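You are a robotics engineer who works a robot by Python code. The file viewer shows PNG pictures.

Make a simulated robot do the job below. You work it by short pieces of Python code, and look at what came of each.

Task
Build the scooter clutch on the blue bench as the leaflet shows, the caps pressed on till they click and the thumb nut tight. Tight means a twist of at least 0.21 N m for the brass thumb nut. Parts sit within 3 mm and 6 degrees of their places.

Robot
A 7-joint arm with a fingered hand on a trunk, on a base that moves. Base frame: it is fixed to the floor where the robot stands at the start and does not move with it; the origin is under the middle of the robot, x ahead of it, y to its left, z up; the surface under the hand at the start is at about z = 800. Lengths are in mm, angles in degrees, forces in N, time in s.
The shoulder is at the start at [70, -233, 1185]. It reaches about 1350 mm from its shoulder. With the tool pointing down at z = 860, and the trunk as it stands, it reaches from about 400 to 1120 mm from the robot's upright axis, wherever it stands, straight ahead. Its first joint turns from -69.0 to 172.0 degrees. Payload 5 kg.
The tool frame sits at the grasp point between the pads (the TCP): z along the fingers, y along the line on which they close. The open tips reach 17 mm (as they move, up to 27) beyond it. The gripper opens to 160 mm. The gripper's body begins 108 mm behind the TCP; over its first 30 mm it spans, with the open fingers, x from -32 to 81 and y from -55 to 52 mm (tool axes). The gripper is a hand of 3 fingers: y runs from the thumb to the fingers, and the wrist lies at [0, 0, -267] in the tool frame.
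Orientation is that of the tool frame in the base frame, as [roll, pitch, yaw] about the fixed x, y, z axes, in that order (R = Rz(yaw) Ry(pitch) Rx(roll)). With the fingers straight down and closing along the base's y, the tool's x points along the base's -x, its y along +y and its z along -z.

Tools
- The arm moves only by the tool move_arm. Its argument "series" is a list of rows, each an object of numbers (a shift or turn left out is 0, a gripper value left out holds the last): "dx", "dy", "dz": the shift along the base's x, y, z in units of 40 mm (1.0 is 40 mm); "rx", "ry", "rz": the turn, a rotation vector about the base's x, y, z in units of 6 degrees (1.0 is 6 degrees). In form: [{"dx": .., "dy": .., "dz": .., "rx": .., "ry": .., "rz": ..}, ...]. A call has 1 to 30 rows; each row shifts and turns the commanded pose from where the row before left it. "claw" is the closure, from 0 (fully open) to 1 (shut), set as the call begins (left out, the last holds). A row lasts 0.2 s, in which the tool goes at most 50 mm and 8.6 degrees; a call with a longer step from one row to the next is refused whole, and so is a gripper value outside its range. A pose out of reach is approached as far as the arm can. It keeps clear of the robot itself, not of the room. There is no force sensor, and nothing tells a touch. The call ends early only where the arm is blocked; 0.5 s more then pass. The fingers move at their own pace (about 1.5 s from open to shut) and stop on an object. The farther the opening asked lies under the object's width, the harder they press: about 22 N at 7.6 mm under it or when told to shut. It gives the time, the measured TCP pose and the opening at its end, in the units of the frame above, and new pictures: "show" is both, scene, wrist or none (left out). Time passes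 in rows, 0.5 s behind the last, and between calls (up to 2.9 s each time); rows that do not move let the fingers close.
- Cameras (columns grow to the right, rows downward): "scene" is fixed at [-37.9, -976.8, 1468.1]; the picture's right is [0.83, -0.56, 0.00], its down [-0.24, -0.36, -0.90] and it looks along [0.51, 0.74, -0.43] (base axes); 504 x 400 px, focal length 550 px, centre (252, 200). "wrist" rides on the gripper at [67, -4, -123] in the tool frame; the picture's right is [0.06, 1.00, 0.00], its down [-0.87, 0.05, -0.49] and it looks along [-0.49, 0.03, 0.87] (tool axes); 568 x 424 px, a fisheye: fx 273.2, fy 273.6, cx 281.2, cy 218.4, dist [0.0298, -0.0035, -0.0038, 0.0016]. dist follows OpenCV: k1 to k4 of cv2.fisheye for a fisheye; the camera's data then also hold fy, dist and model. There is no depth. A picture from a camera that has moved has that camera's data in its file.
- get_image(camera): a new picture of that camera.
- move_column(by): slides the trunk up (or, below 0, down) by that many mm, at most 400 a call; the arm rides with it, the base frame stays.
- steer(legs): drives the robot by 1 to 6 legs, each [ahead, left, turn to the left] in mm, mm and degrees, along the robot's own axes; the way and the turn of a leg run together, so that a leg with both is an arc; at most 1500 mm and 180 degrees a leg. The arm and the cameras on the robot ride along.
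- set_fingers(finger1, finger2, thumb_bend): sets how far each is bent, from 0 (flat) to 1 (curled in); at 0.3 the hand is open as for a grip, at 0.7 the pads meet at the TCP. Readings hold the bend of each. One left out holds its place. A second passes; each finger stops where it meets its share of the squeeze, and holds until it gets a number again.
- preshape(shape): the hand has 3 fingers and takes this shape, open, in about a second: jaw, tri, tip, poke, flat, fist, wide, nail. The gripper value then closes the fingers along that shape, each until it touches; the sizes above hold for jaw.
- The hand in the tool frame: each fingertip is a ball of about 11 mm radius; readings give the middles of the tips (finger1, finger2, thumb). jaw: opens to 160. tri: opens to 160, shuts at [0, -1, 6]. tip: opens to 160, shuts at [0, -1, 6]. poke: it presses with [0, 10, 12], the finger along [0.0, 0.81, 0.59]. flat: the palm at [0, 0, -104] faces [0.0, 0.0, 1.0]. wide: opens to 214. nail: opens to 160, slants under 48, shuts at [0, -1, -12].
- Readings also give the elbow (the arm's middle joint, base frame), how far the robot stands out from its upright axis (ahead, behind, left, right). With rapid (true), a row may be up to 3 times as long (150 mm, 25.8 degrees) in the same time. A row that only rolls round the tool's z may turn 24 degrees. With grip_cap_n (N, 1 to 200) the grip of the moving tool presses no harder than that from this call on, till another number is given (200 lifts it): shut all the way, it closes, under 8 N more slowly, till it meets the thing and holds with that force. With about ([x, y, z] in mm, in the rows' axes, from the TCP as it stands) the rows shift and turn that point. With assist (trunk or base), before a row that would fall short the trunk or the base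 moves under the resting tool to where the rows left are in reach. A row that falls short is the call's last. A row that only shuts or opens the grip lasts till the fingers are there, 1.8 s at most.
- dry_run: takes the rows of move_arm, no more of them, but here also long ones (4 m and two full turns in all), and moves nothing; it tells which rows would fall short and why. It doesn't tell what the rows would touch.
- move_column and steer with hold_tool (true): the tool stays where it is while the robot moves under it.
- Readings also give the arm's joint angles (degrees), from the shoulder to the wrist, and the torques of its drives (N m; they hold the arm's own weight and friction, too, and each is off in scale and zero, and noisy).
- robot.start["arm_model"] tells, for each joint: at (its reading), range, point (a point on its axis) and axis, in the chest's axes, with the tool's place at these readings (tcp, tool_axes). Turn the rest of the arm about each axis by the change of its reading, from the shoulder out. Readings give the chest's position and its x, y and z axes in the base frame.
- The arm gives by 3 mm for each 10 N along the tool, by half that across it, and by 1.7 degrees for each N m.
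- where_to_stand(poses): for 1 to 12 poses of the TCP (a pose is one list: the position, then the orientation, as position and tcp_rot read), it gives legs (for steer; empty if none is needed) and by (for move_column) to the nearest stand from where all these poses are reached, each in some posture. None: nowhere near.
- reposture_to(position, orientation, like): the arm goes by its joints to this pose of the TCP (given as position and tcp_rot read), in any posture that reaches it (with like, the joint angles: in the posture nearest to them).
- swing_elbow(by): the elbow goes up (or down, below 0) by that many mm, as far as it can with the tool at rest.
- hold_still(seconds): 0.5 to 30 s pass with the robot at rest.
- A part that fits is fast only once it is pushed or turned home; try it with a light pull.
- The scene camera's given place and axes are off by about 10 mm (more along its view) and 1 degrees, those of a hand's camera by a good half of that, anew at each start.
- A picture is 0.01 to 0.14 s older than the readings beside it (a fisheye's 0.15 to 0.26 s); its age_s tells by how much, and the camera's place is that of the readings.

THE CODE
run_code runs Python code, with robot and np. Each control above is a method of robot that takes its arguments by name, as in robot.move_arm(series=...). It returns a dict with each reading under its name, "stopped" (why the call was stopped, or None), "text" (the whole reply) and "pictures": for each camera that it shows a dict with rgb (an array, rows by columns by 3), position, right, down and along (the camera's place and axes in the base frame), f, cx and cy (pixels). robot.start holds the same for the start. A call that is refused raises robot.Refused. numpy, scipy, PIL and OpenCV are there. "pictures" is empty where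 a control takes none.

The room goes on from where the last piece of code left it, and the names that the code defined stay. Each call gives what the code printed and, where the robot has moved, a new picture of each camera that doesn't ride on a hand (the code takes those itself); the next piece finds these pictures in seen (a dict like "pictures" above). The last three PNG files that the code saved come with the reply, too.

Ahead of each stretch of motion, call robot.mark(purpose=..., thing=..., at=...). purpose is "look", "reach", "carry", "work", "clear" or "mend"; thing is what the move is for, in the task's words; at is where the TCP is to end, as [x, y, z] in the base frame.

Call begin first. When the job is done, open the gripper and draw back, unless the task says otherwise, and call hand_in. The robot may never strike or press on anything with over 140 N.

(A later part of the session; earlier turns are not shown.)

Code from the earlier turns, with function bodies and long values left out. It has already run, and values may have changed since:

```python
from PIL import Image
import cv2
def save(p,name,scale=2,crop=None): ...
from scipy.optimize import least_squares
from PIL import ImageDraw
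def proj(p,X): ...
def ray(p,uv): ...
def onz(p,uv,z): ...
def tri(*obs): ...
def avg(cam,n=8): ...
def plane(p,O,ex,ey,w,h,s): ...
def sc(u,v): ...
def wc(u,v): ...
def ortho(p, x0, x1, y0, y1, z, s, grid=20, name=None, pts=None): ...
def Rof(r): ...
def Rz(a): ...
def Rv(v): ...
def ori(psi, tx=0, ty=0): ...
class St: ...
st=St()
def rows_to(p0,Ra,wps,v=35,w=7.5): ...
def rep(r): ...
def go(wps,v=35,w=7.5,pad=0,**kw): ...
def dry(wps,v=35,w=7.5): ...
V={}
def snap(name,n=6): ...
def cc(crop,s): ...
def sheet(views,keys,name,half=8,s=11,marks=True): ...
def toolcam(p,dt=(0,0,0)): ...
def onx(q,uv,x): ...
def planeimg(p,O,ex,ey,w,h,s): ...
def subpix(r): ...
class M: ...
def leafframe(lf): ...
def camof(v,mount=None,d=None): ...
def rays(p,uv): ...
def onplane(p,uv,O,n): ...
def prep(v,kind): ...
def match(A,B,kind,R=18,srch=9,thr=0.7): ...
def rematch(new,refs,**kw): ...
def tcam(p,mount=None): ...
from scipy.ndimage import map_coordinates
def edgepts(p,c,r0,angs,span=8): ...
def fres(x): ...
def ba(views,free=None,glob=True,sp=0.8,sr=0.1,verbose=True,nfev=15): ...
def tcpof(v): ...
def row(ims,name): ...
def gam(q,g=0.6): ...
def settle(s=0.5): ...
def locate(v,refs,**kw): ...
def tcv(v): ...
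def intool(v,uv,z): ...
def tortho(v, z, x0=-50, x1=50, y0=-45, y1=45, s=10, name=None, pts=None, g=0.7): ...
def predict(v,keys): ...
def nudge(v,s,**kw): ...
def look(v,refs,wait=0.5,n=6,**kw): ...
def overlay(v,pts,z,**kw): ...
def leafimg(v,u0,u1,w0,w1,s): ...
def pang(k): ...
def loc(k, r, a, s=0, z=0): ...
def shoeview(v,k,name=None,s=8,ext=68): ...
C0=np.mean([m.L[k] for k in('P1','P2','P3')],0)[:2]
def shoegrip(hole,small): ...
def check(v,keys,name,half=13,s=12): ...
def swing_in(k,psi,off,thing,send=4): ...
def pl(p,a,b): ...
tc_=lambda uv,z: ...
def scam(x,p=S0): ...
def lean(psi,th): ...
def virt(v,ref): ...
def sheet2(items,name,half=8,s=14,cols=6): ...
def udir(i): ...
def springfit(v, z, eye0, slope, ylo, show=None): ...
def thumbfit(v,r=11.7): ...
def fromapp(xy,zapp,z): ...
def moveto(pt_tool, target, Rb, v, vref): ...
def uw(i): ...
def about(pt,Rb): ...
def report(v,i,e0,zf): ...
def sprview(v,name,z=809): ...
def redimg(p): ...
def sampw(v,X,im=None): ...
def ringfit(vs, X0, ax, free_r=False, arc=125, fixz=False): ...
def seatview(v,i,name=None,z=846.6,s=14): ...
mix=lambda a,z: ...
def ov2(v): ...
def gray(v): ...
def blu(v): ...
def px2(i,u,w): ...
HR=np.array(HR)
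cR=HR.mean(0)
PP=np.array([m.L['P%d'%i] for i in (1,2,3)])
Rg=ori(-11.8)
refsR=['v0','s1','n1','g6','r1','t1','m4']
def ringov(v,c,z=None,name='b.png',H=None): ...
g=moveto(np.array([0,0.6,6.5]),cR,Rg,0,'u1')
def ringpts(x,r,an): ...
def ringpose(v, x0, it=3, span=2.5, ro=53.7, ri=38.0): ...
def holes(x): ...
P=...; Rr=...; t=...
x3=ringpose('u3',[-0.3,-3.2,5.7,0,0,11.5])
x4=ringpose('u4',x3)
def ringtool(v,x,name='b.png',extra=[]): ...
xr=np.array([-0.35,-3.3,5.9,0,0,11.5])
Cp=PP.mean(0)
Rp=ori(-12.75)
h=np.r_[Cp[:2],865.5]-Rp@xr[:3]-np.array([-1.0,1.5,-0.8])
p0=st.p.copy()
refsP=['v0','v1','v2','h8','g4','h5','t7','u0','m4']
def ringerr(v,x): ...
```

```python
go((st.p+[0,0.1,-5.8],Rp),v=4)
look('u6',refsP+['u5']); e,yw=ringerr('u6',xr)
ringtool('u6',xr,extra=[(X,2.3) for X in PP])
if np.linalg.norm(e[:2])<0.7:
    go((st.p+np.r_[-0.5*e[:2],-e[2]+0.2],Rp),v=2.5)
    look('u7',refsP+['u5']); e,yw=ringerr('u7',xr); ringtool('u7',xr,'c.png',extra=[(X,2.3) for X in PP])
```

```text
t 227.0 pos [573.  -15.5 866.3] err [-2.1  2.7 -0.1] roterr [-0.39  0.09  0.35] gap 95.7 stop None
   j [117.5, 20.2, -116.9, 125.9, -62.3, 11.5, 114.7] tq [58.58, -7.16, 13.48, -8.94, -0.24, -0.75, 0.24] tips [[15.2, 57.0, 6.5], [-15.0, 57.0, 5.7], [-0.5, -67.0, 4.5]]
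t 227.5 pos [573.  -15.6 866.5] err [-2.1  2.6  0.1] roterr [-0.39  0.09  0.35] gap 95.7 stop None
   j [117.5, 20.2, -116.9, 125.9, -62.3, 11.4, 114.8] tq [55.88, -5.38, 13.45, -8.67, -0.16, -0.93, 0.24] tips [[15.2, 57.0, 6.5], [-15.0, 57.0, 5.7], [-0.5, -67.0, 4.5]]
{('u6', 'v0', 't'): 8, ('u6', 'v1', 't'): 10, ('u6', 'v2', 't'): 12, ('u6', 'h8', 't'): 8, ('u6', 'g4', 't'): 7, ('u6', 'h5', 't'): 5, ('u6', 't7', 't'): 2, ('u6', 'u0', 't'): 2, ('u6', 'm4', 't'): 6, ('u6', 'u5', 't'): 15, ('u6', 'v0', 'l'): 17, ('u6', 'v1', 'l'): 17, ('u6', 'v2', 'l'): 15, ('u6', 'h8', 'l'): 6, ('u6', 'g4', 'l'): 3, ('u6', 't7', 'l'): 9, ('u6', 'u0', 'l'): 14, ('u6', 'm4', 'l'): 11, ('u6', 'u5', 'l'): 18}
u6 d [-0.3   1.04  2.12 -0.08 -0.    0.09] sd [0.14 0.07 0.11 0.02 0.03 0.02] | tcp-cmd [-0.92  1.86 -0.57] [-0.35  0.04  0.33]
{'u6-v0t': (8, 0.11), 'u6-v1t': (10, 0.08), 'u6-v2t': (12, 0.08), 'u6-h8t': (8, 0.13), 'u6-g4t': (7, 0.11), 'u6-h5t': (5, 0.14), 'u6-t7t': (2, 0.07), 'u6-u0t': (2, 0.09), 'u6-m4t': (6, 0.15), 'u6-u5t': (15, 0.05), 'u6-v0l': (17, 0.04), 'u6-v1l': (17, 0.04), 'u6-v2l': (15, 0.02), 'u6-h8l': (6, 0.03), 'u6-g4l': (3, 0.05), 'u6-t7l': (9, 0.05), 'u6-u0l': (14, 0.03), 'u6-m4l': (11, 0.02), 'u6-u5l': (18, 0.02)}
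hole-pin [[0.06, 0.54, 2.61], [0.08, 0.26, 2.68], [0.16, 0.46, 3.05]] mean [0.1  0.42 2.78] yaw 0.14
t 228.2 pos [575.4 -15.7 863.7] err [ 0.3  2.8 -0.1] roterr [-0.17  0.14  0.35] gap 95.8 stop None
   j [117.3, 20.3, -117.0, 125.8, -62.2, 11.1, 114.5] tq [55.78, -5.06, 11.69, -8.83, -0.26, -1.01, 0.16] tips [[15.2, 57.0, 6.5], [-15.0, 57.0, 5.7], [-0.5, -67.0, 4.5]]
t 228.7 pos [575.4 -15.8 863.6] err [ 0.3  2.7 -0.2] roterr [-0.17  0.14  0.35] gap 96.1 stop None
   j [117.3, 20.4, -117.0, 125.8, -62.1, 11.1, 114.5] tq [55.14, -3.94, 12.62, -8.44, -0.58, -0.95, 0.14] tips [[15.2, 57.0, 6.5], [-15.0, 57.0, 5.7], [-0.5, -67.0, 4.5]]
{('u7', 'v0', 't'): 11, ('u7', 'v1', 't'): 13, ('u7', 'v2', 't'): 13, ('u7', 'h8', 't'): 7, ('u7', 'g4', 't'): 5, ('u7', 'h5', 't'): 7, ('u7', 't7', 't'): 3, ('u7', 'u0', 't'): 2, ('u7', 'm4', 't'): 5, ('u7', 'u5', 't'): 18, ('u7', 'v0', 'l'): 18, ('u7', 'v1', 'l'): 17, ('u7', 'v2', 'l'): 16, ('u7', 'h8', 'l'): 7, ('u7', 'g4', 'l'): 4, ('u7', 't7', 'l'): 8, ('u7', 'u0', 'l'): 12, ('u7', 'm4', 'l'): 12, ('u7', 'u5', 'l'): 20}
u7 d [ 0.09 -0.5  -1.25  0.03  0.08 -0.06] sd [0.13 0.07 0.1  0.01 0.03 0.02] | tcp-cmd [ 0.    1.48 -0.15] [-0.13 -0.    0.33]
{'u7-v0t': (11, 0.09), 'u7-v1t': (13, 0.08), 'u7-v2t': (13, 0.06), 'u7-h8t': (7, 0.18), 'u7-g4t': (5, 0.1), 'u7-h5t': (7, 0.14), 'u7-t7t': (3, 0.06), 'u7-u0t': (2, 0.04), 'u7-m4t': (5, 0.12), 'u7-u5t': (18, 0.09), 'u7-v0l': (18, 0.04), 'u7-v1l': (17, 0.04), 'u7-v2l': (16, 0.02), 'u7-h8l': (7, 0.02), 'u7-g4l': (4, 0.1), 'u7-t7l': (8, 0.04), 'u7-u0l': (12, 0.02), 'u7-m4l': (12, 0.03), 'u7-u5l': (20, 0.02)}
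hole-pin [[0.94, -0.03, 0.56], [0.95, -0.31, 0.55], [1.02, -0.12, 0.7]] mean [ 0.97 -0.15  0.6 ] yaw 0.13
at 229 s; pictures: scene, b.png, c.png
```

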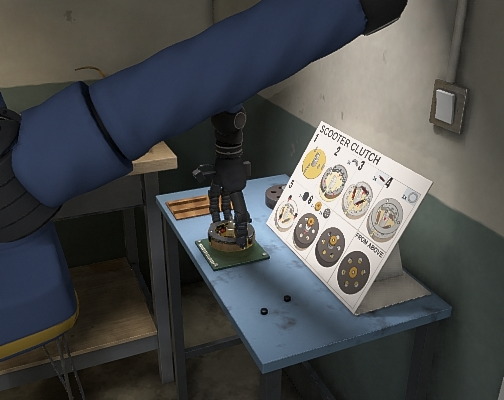

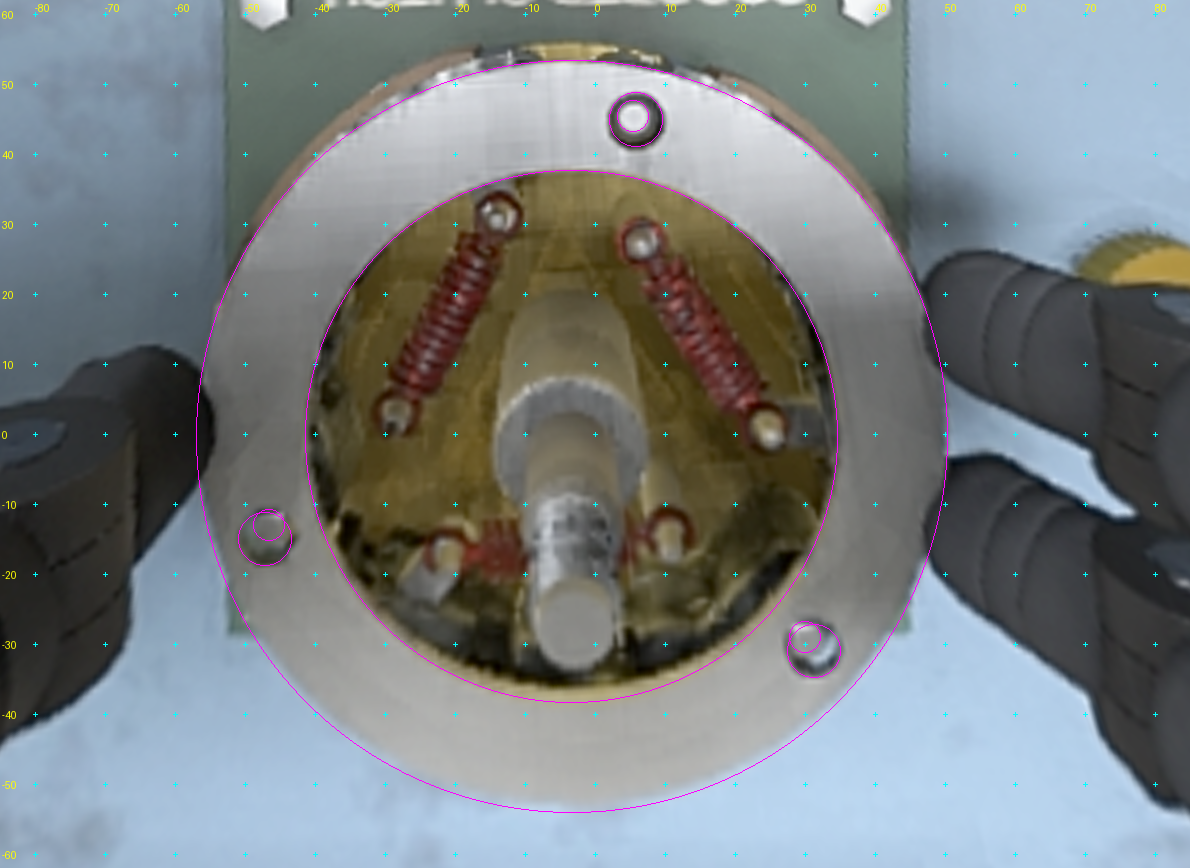

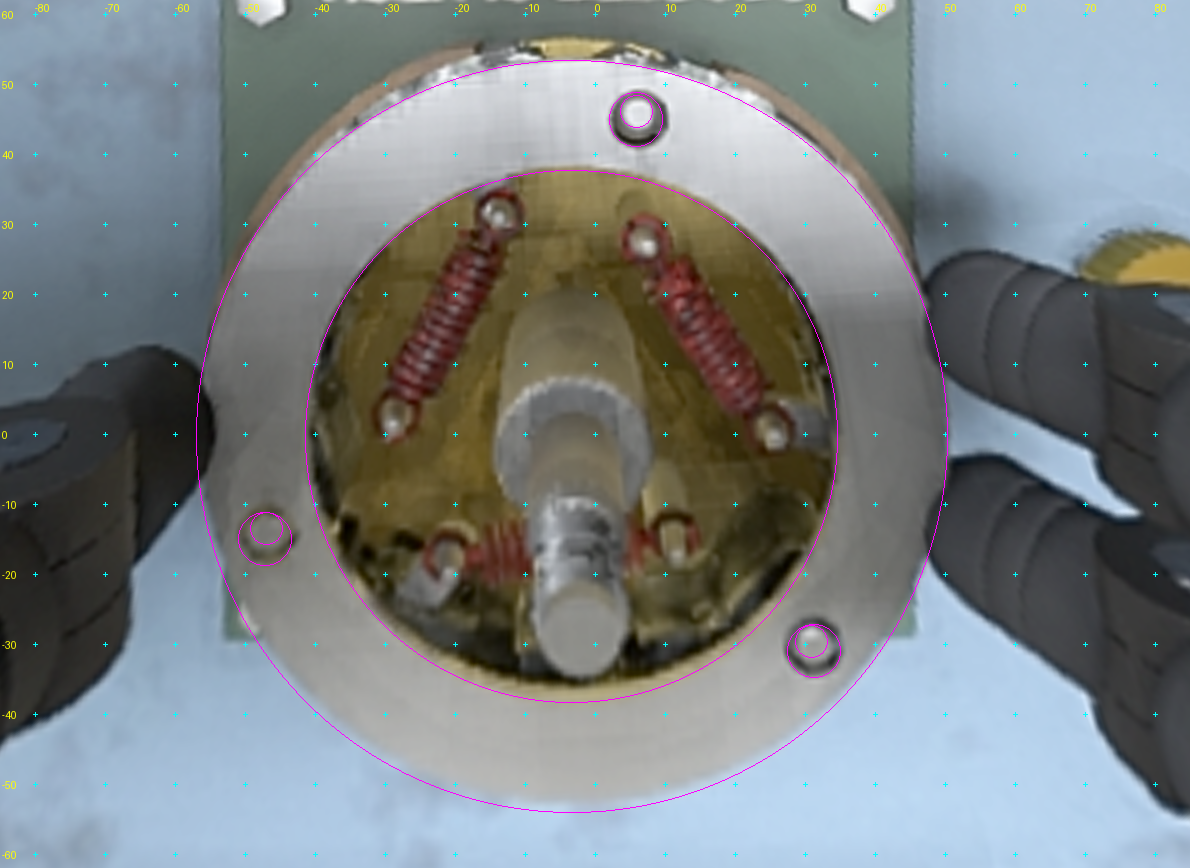

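```python
go((st.p+[-0.8,0.1,-0.8],Rp),v=2)
robot.mark(purpose='clear',thing='ring',at=[float(x) for x in st.p])
r=robot.move_arm(series=[{'dx':0.0}]*3,claw=1-118/160); rep(r)
look('u8',refsP+['u5'])
P,Rr=tcpof('u8'); t=Rr.T@(np.r_[Cp[:2],849.8]-P)
x8=ringpose('u8',np.r_[t,0,0,11.5]); ringerr('u8',x8); print(P+Rr@x8[:3])
ringtool('u8',x8,extra=[(X,2.3) for X in PP]); save(V['u8'],'a.png',2)
```

```text
t 229.2 pos [575.  -15.5 863.2] err [0.7 2.9 0.2] roterr [-0.08  0.12  0.35] gap 96.1 stop None
   j [117.2, 20.4, -117.0, 125.9, -62.1, 11.0, 114.6] tq [55.07, -5.75, 11.58, -7.66, -0.51, -0.64, 0.22] tips [[15.2, 57.0, 6.5], [-15.0, 57.0, 5.7], [-0.5, -67.0, 4.5]]
t 231.0 pos [575.2 -15.3 861.5] err [ 0.9  3.1 -1.5] roterr [-0.39  0.09  0.35] gap 117.4 stop None
   j [117.2, 20.2, -117.1, 125.8, -62.3, 11.1, 114.6] tq [56.16, -5.83, 11.01, -7.45, -0.2, -0.98, 0.24] tips [[14.6, 69.2, 5.6], [-14.9, 69.6, 6.5], [0.0, -71.0, 3.6]]
t 231.5 pos [575.2 -15.3 861.5] err [ 0.9  3.1 -1.5] roterr [-0.39  0.09  0.35] gap 117.4 stop None
   j [117.2, 20.2, -117.1, 125.8, -62.3, 11.1, 114.6] tq [57.22, -4.47, 12.25, -8.96, -0.31, -0.87, 0.37] tips [[14.6, 69.2, 5.6], [-14.9, 69.6, 6.5], [0.0, -71.0, 3.6]]
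{('u8', 'v0', 't'): 12, ('u8', 'v1', 't'): 13, ('u8', 'v2', 't'): 11, ('u8', 'h8', 't'): 8, ('u8', 'g4', 't'): 7, ('u8', 'h5', 't'): 6, ('u8', 't7', 't'): 3, ('u8', 'u0', 't'): 4, ('u8', 'm4', 't'): 7, ('u8', 'u5', 't'): 15, ('u8', 'v0', 'l'): 20, ('u8', 'v1', 'l'): 18, ('u8', 'v2', 'l'): 18, ('u8', 'h8', 'l'): 7, ('u8', 'g4', 'l'): 3, ('u8', 't7', 'l'): 9, ('u8', 'u0', 'l'): 13, ('u8', 'm4', 'l'): 14, ('u8', 'u5', 'l'): 20}
u8 d [-0.67 -0.44 -0.01  0.    0.03  0.03] sd [0.13 0.07 0.11 0.02 0.03 0.02] | tcp-cmd [ 0.49  1.28 -0.76] [-0.34  0.07  0.32]
{'u8-v0t': (12, 0.15), 'u8-v1t': (13, 0.09), 'u8-v2t': (11, 0.08), 'u8-h8t': (8, 0.09), 'u8-g4t': (7, 0.16), 'u8-h5t': (6, 0.2), 'u8-t7t': (3, 0.1), 'u8-u0t': (4, 0.07), 'u8-m4t': (7, 0.11), 'u8-u5t': (15, 0.08), 'u8-v0l': (20, 0.03), 'u8-v1l': (18, 0.04), 'u8-v2l': (18, 0.02), 'u8-h8l': (7, 0.04), 'u8-g4l': (3, 0.12), 'u8-t7l': (9, 0.03), 'u8-u0l': (13, 0.02), 'u8-m4l': (14, 0.05), 'u8-u5l': (20, 0.02)}
u8 ring [ 0.23 -3.11 10.5  -0.14  0.05 11.72] n [34 29 24 14 14] res [np.float64(-0.06), np.float64(0.13), np.float64(0.12), np.float64(0.04), np.float64(0.23)] 0.17
hole-pin [[0.2, -0.03, -5.53], [0.18, 0.03, -5.4], [-0.01, 0.02, -5.26]] mean [ 0.12  0.01 -5.4 ] yaw -0.1
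[573.85581675 -20.1311443  851.77669323]
at 232 s; pictures: scene, b.png, a.png
```

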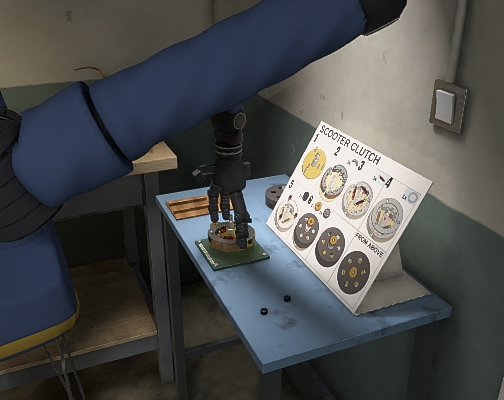

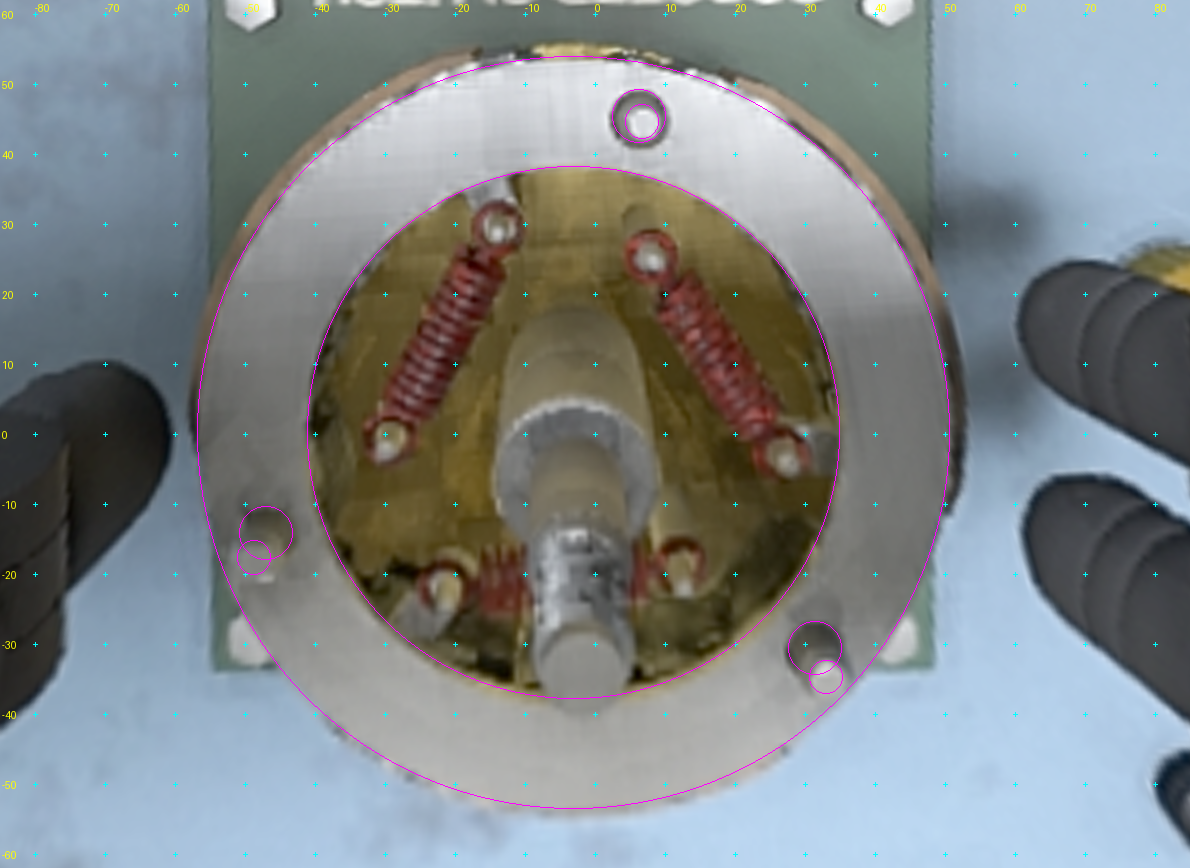

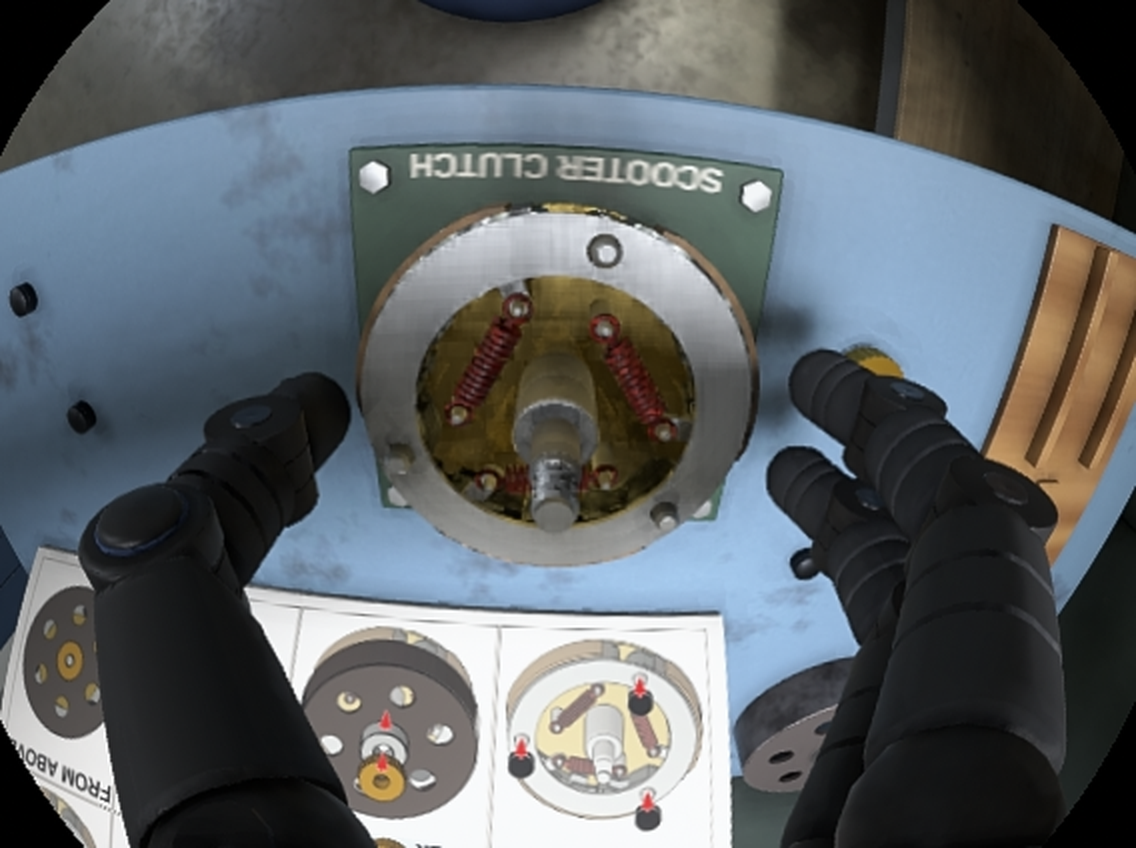

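```python
caps=[np.array([697,79,803.]),np.array([559,-244,803.]),np.array([497,-253,803.])]
def crops(X,vs,half=16,s=9):
    out=[]
    for v in vs:
        c=camof(v); uv=proj(c,X); 
        if not(half<uv[0]<568-half and half<uv[1]<424-half): continue
        a=gam(c,0.6)['rgb']; M=np.array([[s,0,-(uv[0]-half)*s],[0,s,-(uv[1]-half)*s]]); im=Image.fromarray(cv2.warpAffine(a,M,(2*half*s,2*half*s),flags=cv2.INTER_CUBIC))
        ImageDraw.Draw(im).text((2,2),'%s d%.0f'%(v,np.linalg.norm(c['position']-X)),fill=(255,0,0)); out.append(im)
    return out
def grid(ims,n,name):
    W,H=ims[0].size; o=Image.new('RGB',(W*n,H*((len(ims)+n-1)//n)))
    for i,im in enumerate(ims): o.paste(im,((i%n)*W,(i//n)*H))
    o.save(name)
for k,X in enumerate(caps):
    vs=sorted([v for v in V if v!='p7a'],key=lambda v:np.linalg.norm(camof(v)['position']-X))
    keep=[]
    for v in vs:
        if all(np.linalg.norm(camof(v)['position']-camof(w)['position'])>25 for w in keep): keep.append(v)
    grid(crops(X,keep)[:15],5,'abc'[k]+'.png')
```

```text
at 232 s; pictures: a.png, b.png, c.png
```

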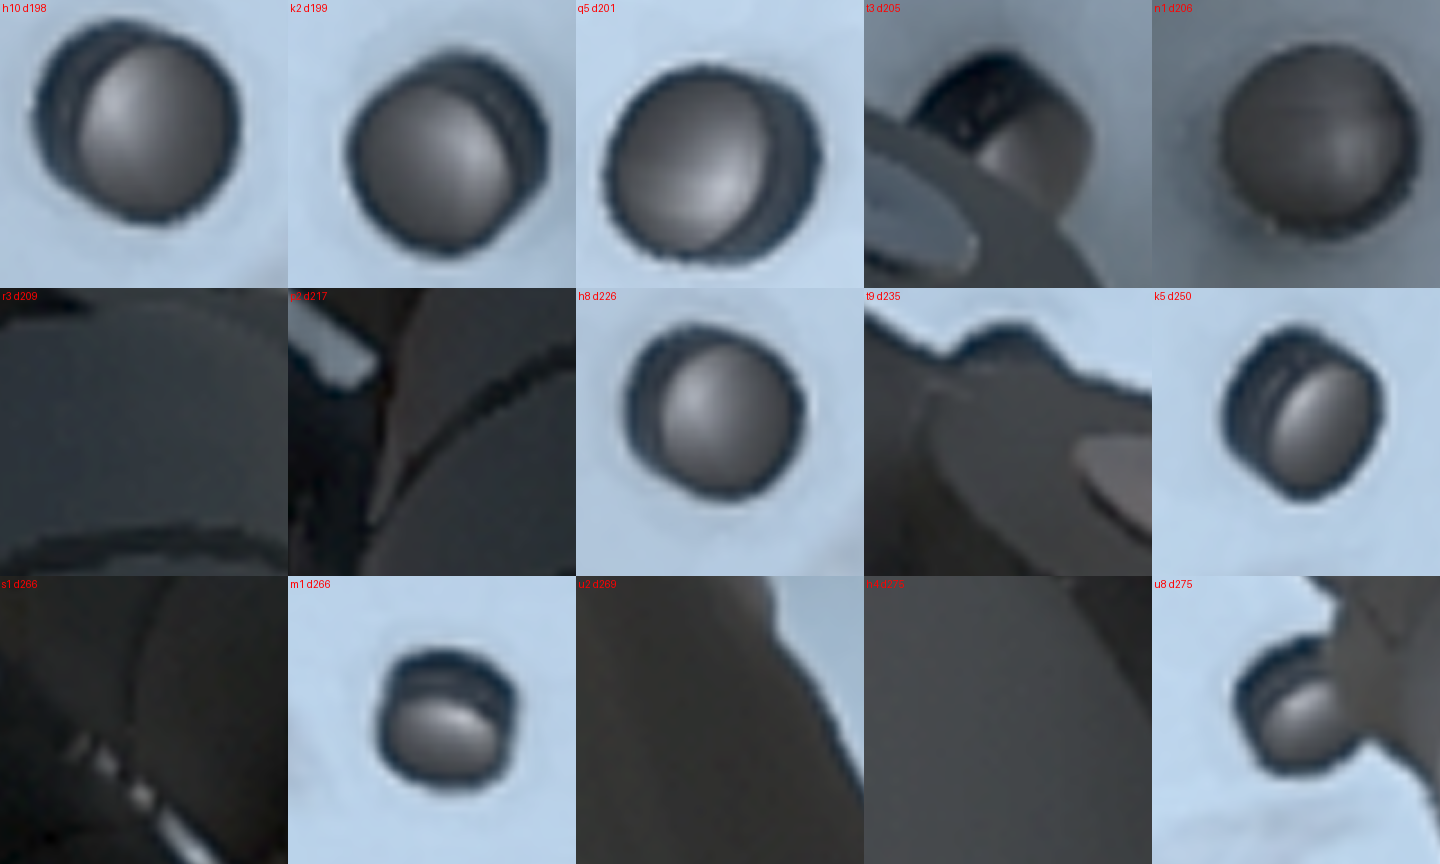

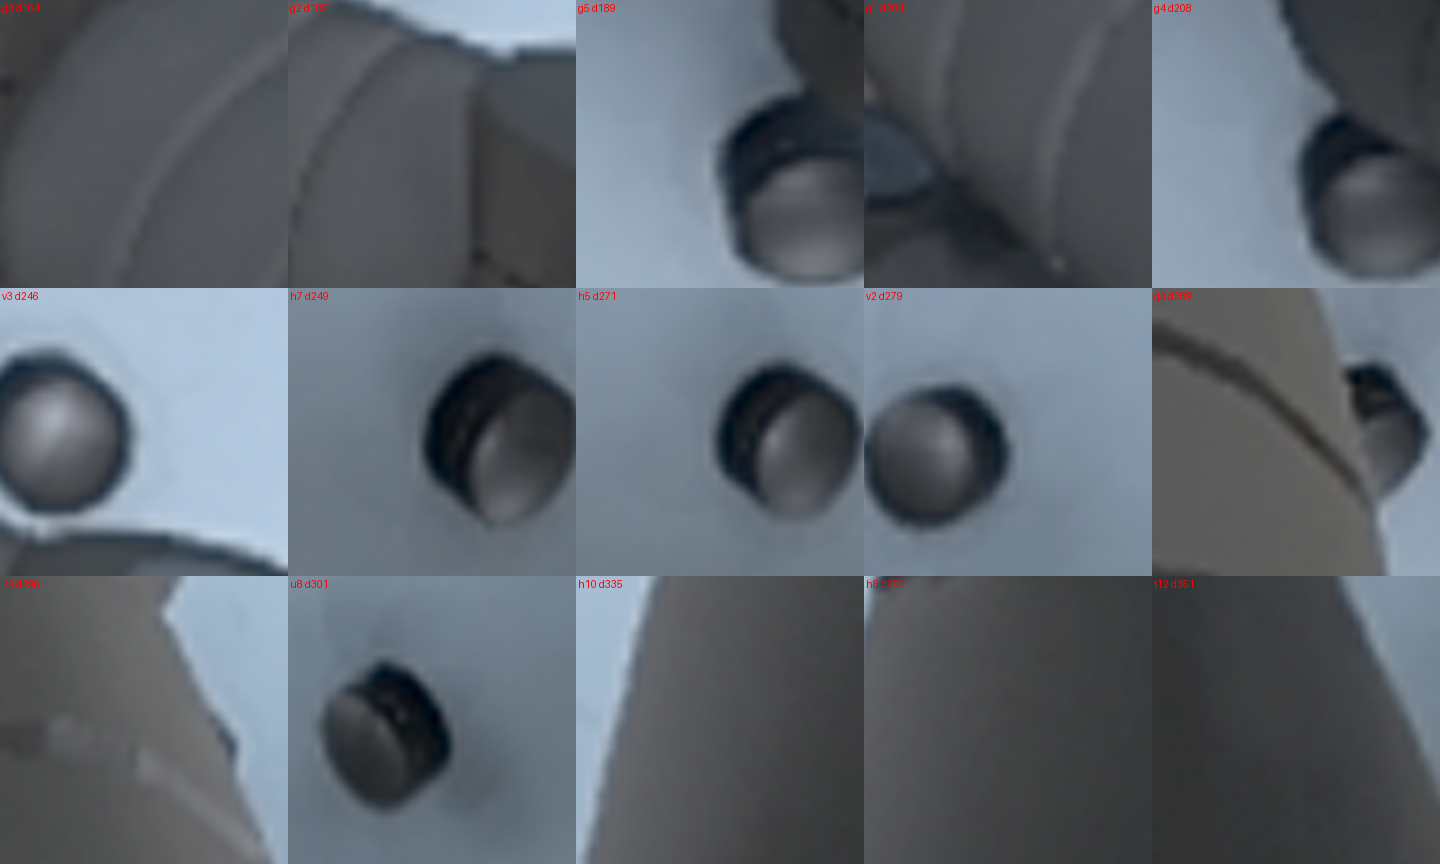

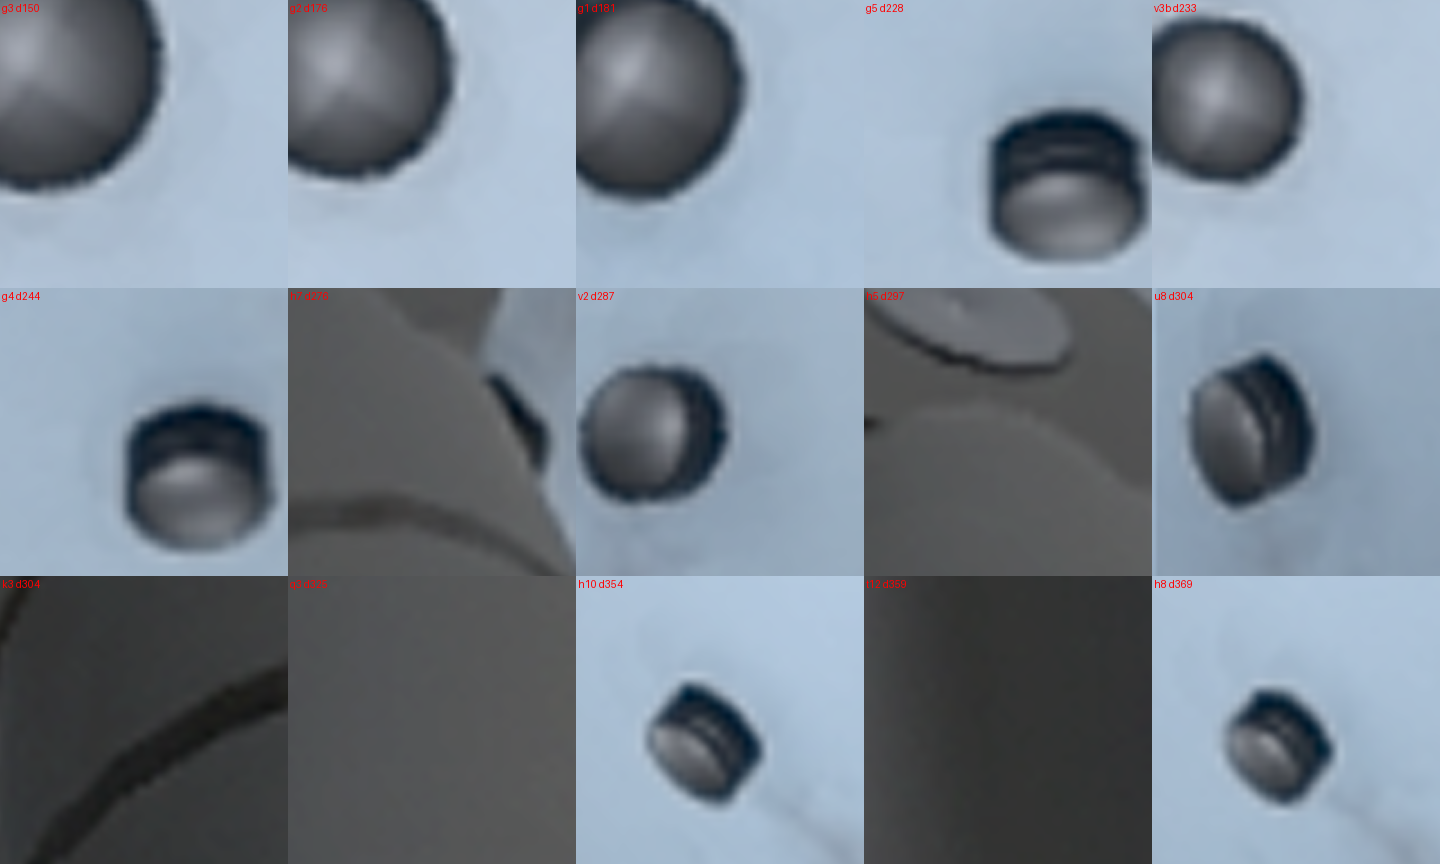

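```python
def hullpts(c,X,r,z0,z1,n=72,axis=None):
    an=np.linspace(0,2*np.pi,n,endpoint=False); D=np.c_[r*np.cos(an),r*np.sin(an),0*an]
    return proj(c,np.r_[D+np.r_[X[:2],z0],D+np.r_[X[:2],z1]])
def sdist(pts,U):
    an=np.linspace(0,2*np.pi,180,endpoint=False); N=np.c_[np.cos(an),np.sin(an)]
    return (pts@N.T-(U@N.T).max(0)).max(1)
def siledges(c,U,span=3,angs=range(0,360,8),minc=25):
    g_=gray(c['rgb']); out=[]; ctr=U.mean(0)
    for a in np.radians(list(angs)):
        n=np.array([np.cos(a),np.sin(a)]); t=np.arange(0,60,0.1); sd=sdist(ctr+t[:,None]*n,U); r0=t[np.argmin(np.abs(sd))]
        t=np.arange(r0-span,r0+span,0.05); X=ctr+t[:,None]*n; pr=map_coordinates(g_,[X[:,1],X[:,0]],order=3,mode='nearest'); d=np.gradient(pr); i=np.argmax(d)
        if 2<i<len(t)-3 and pr[-1]-pr[0]>minc: out.append(X[i])
    return np.array(out)
def capfit(vs,x0,fix=None):
    x=np.array(x0,float); cs={v:camof(v) for v in vs}
    for span in (6,3,2):
        E={v:siledges(cs[v],hullpts(cs[v],x,x[2],x[3],x[4]),span) for v in vs}; E={v:e for v,e in E.items() if len(e)>8}
        def res(y):
            r=[sdist(E[v],hullpts(cs[v],y,y[2],y[3],y[4])) for v in E]
            if fix is not None: r.append(20*(y[2:]-np.array(fix)))
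            return np.concatenate(r)
        f=least_squares(res,x,loss='soft_l1',f_scale=0.3); x=f.x
    print(x.round(2),{v:(len(E[v]),float(np.median(np.abs(sdist(E[v],hullpts(cs[v],x,x[2],x[3],x[4])))).round(2))) for v in E}); return x
cA=capfit(['h10','k2','q5','n1','h8','k5','m1','m2','u1'],[697,79,7.5,799,807])
cB=capfit(['v3','h7','h5','v2','u8','g5','u5'],[561,-248,7.5,799,807])
cC=capfit(['g3','g1','g5','v3b','g4','v2','u8','h10','h8'],[499,-256,7.5,799,807])
```

```text
[695.45  79.75   7.32 799.23 806.41] {'h10': (45, 0.09), 'k2': (45, 0.23), 'q5': (45, 0.15), 'n1': (40, 0.21), 'h8': (45, 0.11), 'k5': (45, 0.06), 'm1': (45, 0.15), 'm2': (45, 0.12), 'u1': (34, 0.16)}
[ 559.52 -253.64    7.29  799.43  806.65] {'v3': (45, 0.44), 'h7': (39, 0.09), 'h5': (42, 0.08), 'v2': (45, 0.12), 'u8': (45, 0.13), 'g5': (35, 0.15), 'u5': (45, 0.09)}
[ 494.54 -261.68    7.29  799.14  806.49] {'g3': (45, 0.51), 'g1': (45, 0.32), 'g5': (45, 0.21), 'v3b': (45, 0.23), 'g4': (45, 0.27), 'v2': (45, 0.14), 'u8': (45, 0.11), 'h10': (45, 0.11), 'h8': (45, 0.07)}
at 232 s; pictures: none, as the robot has not moved
```

```python
capT=np.array([-7.7,0.6,-5.6])   # top centre of a cap in the tool frame at the pick
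Rc=ori(-15); XC=np.r_[cC[:2],806.5]
gC=XC-Rc@capT; print(gC)
robot.mark(purpose='clear',thing='ring',at=[float(st.p[0]),float(st.p[1]),922.0])
p0=st.p.copy()
go((p0+[0,-4,60],Rp),v=24)
robot.mark(purpose='reach',thing='cap 1',at=[float(x) for x in gC])
hov=gC+[1,-1.5,17]
go([(np.r_[p0[:2]*0.55+hov[:2]*0.45,918],Rc),(np.r_[p0[:2]*0.08+hov[:2]*0.92,860],Rc),(hov,Rc)],v=28,claw=1-20/160,grip_cap_n=6)
refsC=['v0','v2','v3b','g1','g2','g4','u8']
look('c1',refsC)
def capov(v,X,name='b.png',z=None,extra=[],lim=(-30,28,-35,35),s=14):
    P,Rr=tcpof(v); t=Rr.T@(X-P); z=t[2] if z is None else z
    return overlay(v,[(X,7.3),(X-[0,0,7.3],7.3)]+extra,z,x0=lim[0],x1=lim[1],y0=lim[2],y1=lim[3],s=s,name=name)
P,Rr=tcpof('c1'); print(Rr.T@(XC-P)); capov('c1',XC); save(V['c1'],'a.png',2)
c1=capfit(['c1'],cC,fix=[7.3,799.2,806.5])
```

```text
[ 486.95195131 -260.26362203  800.9       ]
t 232.5 pos [575.  -19.3 921.7] err [ 0.7  3.1 -1.3] roterr [-0.41 -0.01  0.35] gap 117.4 stop None
   j [121.8, 21.9, -114.3, 126.2, -64.0, 16.9, 114.3] tq [53.41, -7.83, 13.0, -11.15, -0.34, -0.76, 0.19] tips [[14.6, 69.2, 5.6], [-14.9, 69.6, 6.5], [0.0, -71.0, 3.6]]
t 235.3 pos [ 486.4 -261.   816.5] err [-1.6  0.8 -1.4] roterr [-0.   0.   0.4] gap 20.3 stop None
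   j [118.2, 49.7, -127.6, 141.9, -66.9, -0.7, 100.8] tq [42.46, -18.71, 11.02, -5.01, -0.24, -0.94, 0.11] tips [[14.5, 19.8, -12.6], [-15.1, 19.0, -10.8], [0.1, -22.2, -13.7]]
t 235.8 pos [ 486.6 -260.8  816.8] err [-1.4  1.  -1.1] roterr [-0.03 -0.1   0.4 ] gap 20.3 stop None
   j [118.2, 49.6, -127.6, 141.9, -66.9, -0.7, 100.8] tq [43.89, -18.62, 11.4, -4.65, -0.22, -0.83, 0.29] tips [[14.5, 19.8, -12.6], [-15.1, 19.0, -10.8], [0.1, -22.2, -13.7]]
{('c1', 'v0', 't'): 7, ('c1', 'v2', 't'): 10, ('c1', 'v3b', 't'): 8, ('c1', 'g1', 't'): 10, ('c1', 'g2', 't'): 7, ('c1', 'g4', 't'): 3, ('c1', 'u8', 't'): 7, ('c1', 'v0', 'l'): 1, ('c1', 'v2', 'l'): 1, ('c1', 'v3b', 'l'): 1, ('c1', 'g1', 'l'): 1, ('c1', 'g2', 'l'): 1, ('c1', 'u8', 'l'): 1}
c1 d [-0.57  0.62 -0.58 -0.13  0.11  0.04] sd [0.09 0.21 0.11 0.04 0.04 0.03] | tcp-cmd [-1.55  0.24 -1.5 ] [-0.12  0.12  0.33]
{'c1-v0t': (7, 0.06), 'c1-v2t': (10, 0.1), 'c1-v3bt': (8, 0.11), 'c1-g1t': (10, 0.4), 'c1-g2t': (7, 0.1), 'c1-g4t': (3, 0.15), 'c1-u8t': (7, 0.05), 'c1-v0l': (1, 0.04), 'c1-v2l': (1, 0.94), 'c1-v3bl': (1, 0.06), 'c1-g1l': (1, 0.41), 'c1-g2l': (1, 0.09), 'c1-u8l': (1, 0.08)}
[-7.93265247  1.93761581  9.88558787]
[ 494.45 -261.29    7.3   799.2   806.5 ] {'c1': (28, 0.13)}
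at 236 s; pictures: scene, b.png, a.png
```

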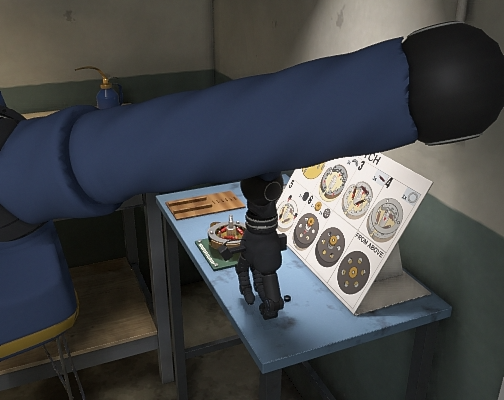

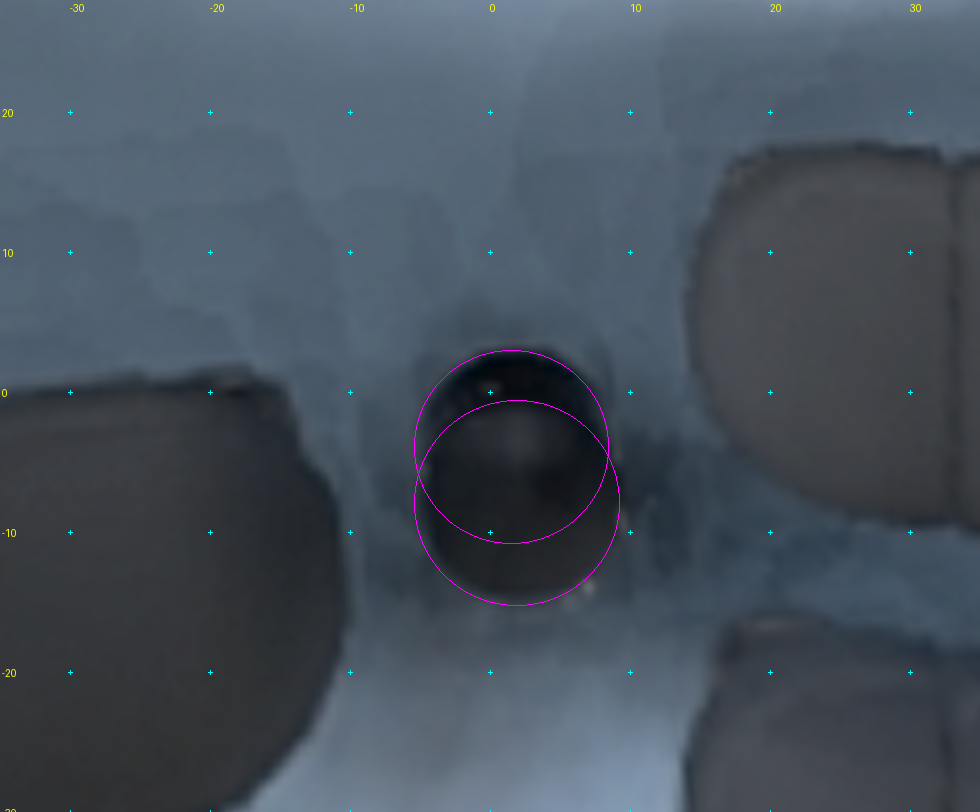

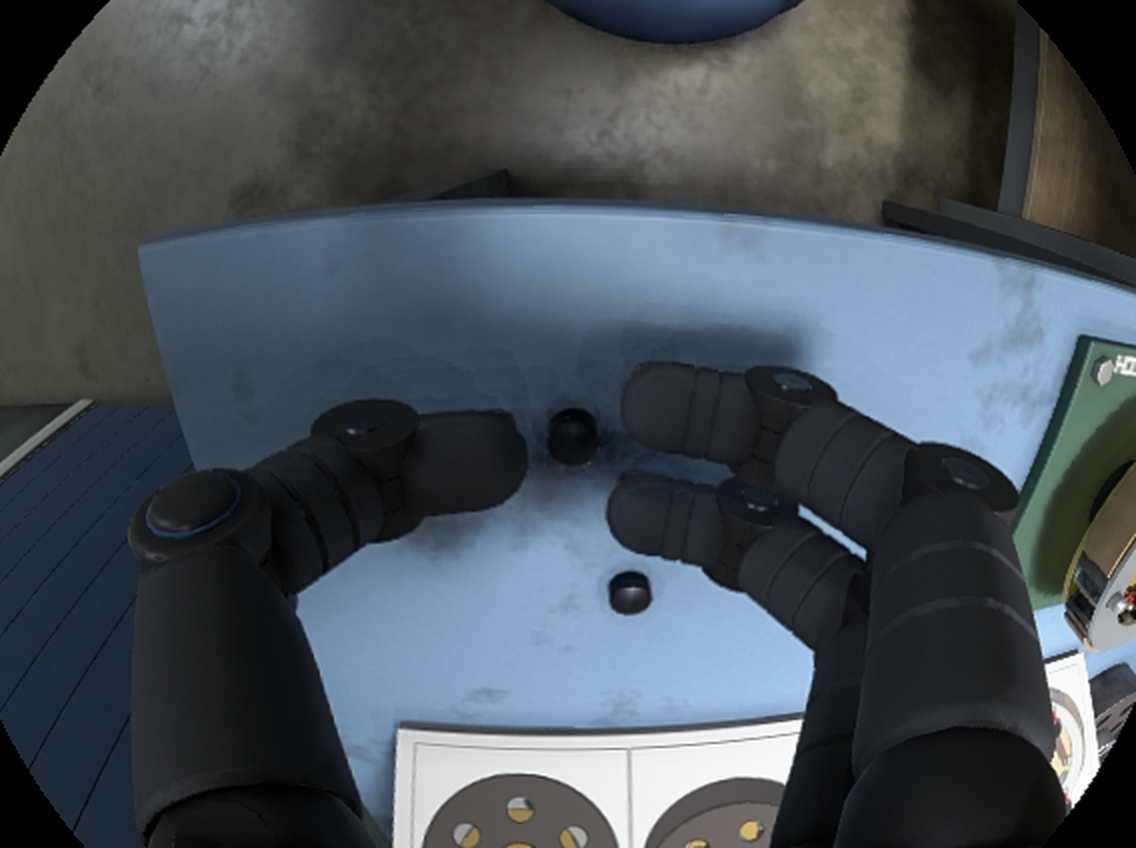

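```python
XC=np.r_[c1[:2],806.5]
g=moveto(np.array([-7.7,0.3,-5.8]),XC,Rc,0,'c1'); print(g-st.p)
go((g,Rc),v=7)
look('c2',refsC+['c1'])
P,Rr=tcpof('c2'); t=Rr.T@(XC-P); print(t); capov('c2',XC,'a.png')
if abs(t[0]+7.7)<1.1 and abs(t[1]-0.3)<2 and abs(t[2]+5.8)<1.0:
    r=robot.move_arm(series=[{'dx':0.0}]*5,claw=1,grip_cap_n=6); rep(r)
    look('c3',refsC+['c1'],wait=0.5); capov('c3',XC,'b.png')
```

```text
[  0.51124357   1.87607099 -15.69010696]
t 236.6 pos [ 488.  -258.3  801.6] err [-0.5  1.6 -0.6] roterr [-0.1   0.03  0.4 ] gap 20.3 stop None
   j [116.2, 49.0, -127.8, 141.2, -66.3, -2.5, 100.7] tq [44.18, -17.33, 10.6, -3.76, -0.09, -1.11, 0.26] tips [[14.5, 19.8, -12.6], [-15.1, 19.0, -10.8], [0.1, -22.2, -13.7]]
t 237.1 pos [ 487.9 -258.3  802.1] err [-0.6  1.6 -0.1] roterr [-0.03 -0.1   0.4 ] gap 20.3 stop None
   j [116.3, 49.0, -127.8, 141.2, -66.3, -2.5, 100.7] tq [43.83, -18.67, 10.79, -5.87, -0.2, -0.78, 0.28] tips [[14.5, 19.8, -12.6], [-15.1, 19.0, -10.8], [0.1, -22.2, -13.7]]
{('c2', 'v0', 't'): 7, ('c2', 'v2', 't'): 11, ('c2', 'v3b', 't'): 10, ('c2', 'g1', 't'): 10, ('c2', 'g2', 't'): 8, ('c2', 'g4', 't'): 3, ('c2', 'u8', 't'): 8, ('c2', 'c1', 't'): 14, ('c2', 'g1', 'l'): 1, ('c2', 'g2', 'l'): 1, ('c2', 'g4', 'l'): 1, ('c2', 'c1', 'l'): 1}
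c2 d [ 0.44  0.   -0.42 -0.06  0.07 -0.02] sd [0.08 0.18 0.09 0.04 0.03 0.03] | tcp-cmd [-0.23  1.01 -1.1 ] [-0.02  0.07  0.37]
{'c2-v0t': (7, 0.04), 'c2-v2t': (11, 0.09), 'c2-v3bt': (10, 0.1), 'c2-g1t': (10, 0.4), 'c2-g2t': (8, 0.11), 'c2-g4t': (3, 0.1), 'c2-u8t': (8, 0.08), 'c2-c1t': (14, 0.04), 'c2-g1l': (1, 0.59), 'c2-g2l': (1, 0.13), 'c2-g4l': (1, 0.15), 'c2-c1l': (1, 2.22)}
[-6.61857081 -0.77120488 -5.39764629]
t 238.9 pos [ 487.4 -258.   802.4] err [-1.1  1.9  0.2] roterr [-0.03 -0.1   0.4 ] gap 3.6 stop None
   j [116.3, 49.0, -127.8, 141.2, -66.3, -2.5, 100.7] tq [42.34, -17.96, 9.78, -4.05, 0.14, -0.79, 0.25] tips [[15.5, 8.5, -12.3], [-14.3, 13.1, -10.7], [-0.2, -15.6, -13.2]]
t 239.4 pos [ 487.4 -258.   802.3] err [-1.1  1.9  0.1] roterr [-0.03 -0.1   0.4 ] gap 3.6 stop None
   j [116.3, 49.0, -127.8, 141.2, -66.3, -2.5, 100.7] tq [41.88, -17.21, 9.51, -5.45, 0.03, -0.82, 0.33] tips [[15.5, 8.5, -12.3], [-14.3, 13.1, -10.7], [-0.2, -15.6, -13.2]]
{('c3', 'v0', 't'): 6, ('c3', 'v2', 't'): 9, ('c3', 'v3b', 't'): 9, ('c3', 'g1', 't'): 8, ('c3', 'g2', 't'): 7, ('c3', 'g4', 't'): 3, ('c3', 'u8', 't'): 7, ('c3', 'c1', 't'): 14, ('c3', 'v0', 'l'): 1, ('c3', 'v2', 'l'): 1, ('c3', 'g1', 'l'): 1, ('c3', 'g2', 'l'): 1, ('c3', 'g4', 'l'): 1, ('c3', 'u8', 'l'): 1}
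c3 d [ 0.4  -0.06 -0.58 -0.02  0.02 -0.01] sd [0.07 0.13 0.08 0.03 0.03 0.02] | tcp-cmd [-0.2   0.94 -0.68] [ 0.03 -0.01  0.37]
{'c3-v0t': (6, 0.1), 'c3-v2t': (9, 0.09), 'c3-v3bt': (9, 0.1), 'c3-g1t': (8, 0.46), 'c3-g2t': (7, 0.09), 'c3-g4t': (3, 0.17), 'c3-u8t': (7, 0.09), 'c3-c1t': (14, 0.1), 'c3-v0l': (1, 0.15), 'c3-v2l': (1, 0.1), 'c3-g1l': (1, 0.59), 'c3-g2l': (1, 0.14), 'c3-g4l': (1, 0.17), 'c3-u8l': (1, 0.17)}
at 239 s; pictures: scene, a.png, b.png
```

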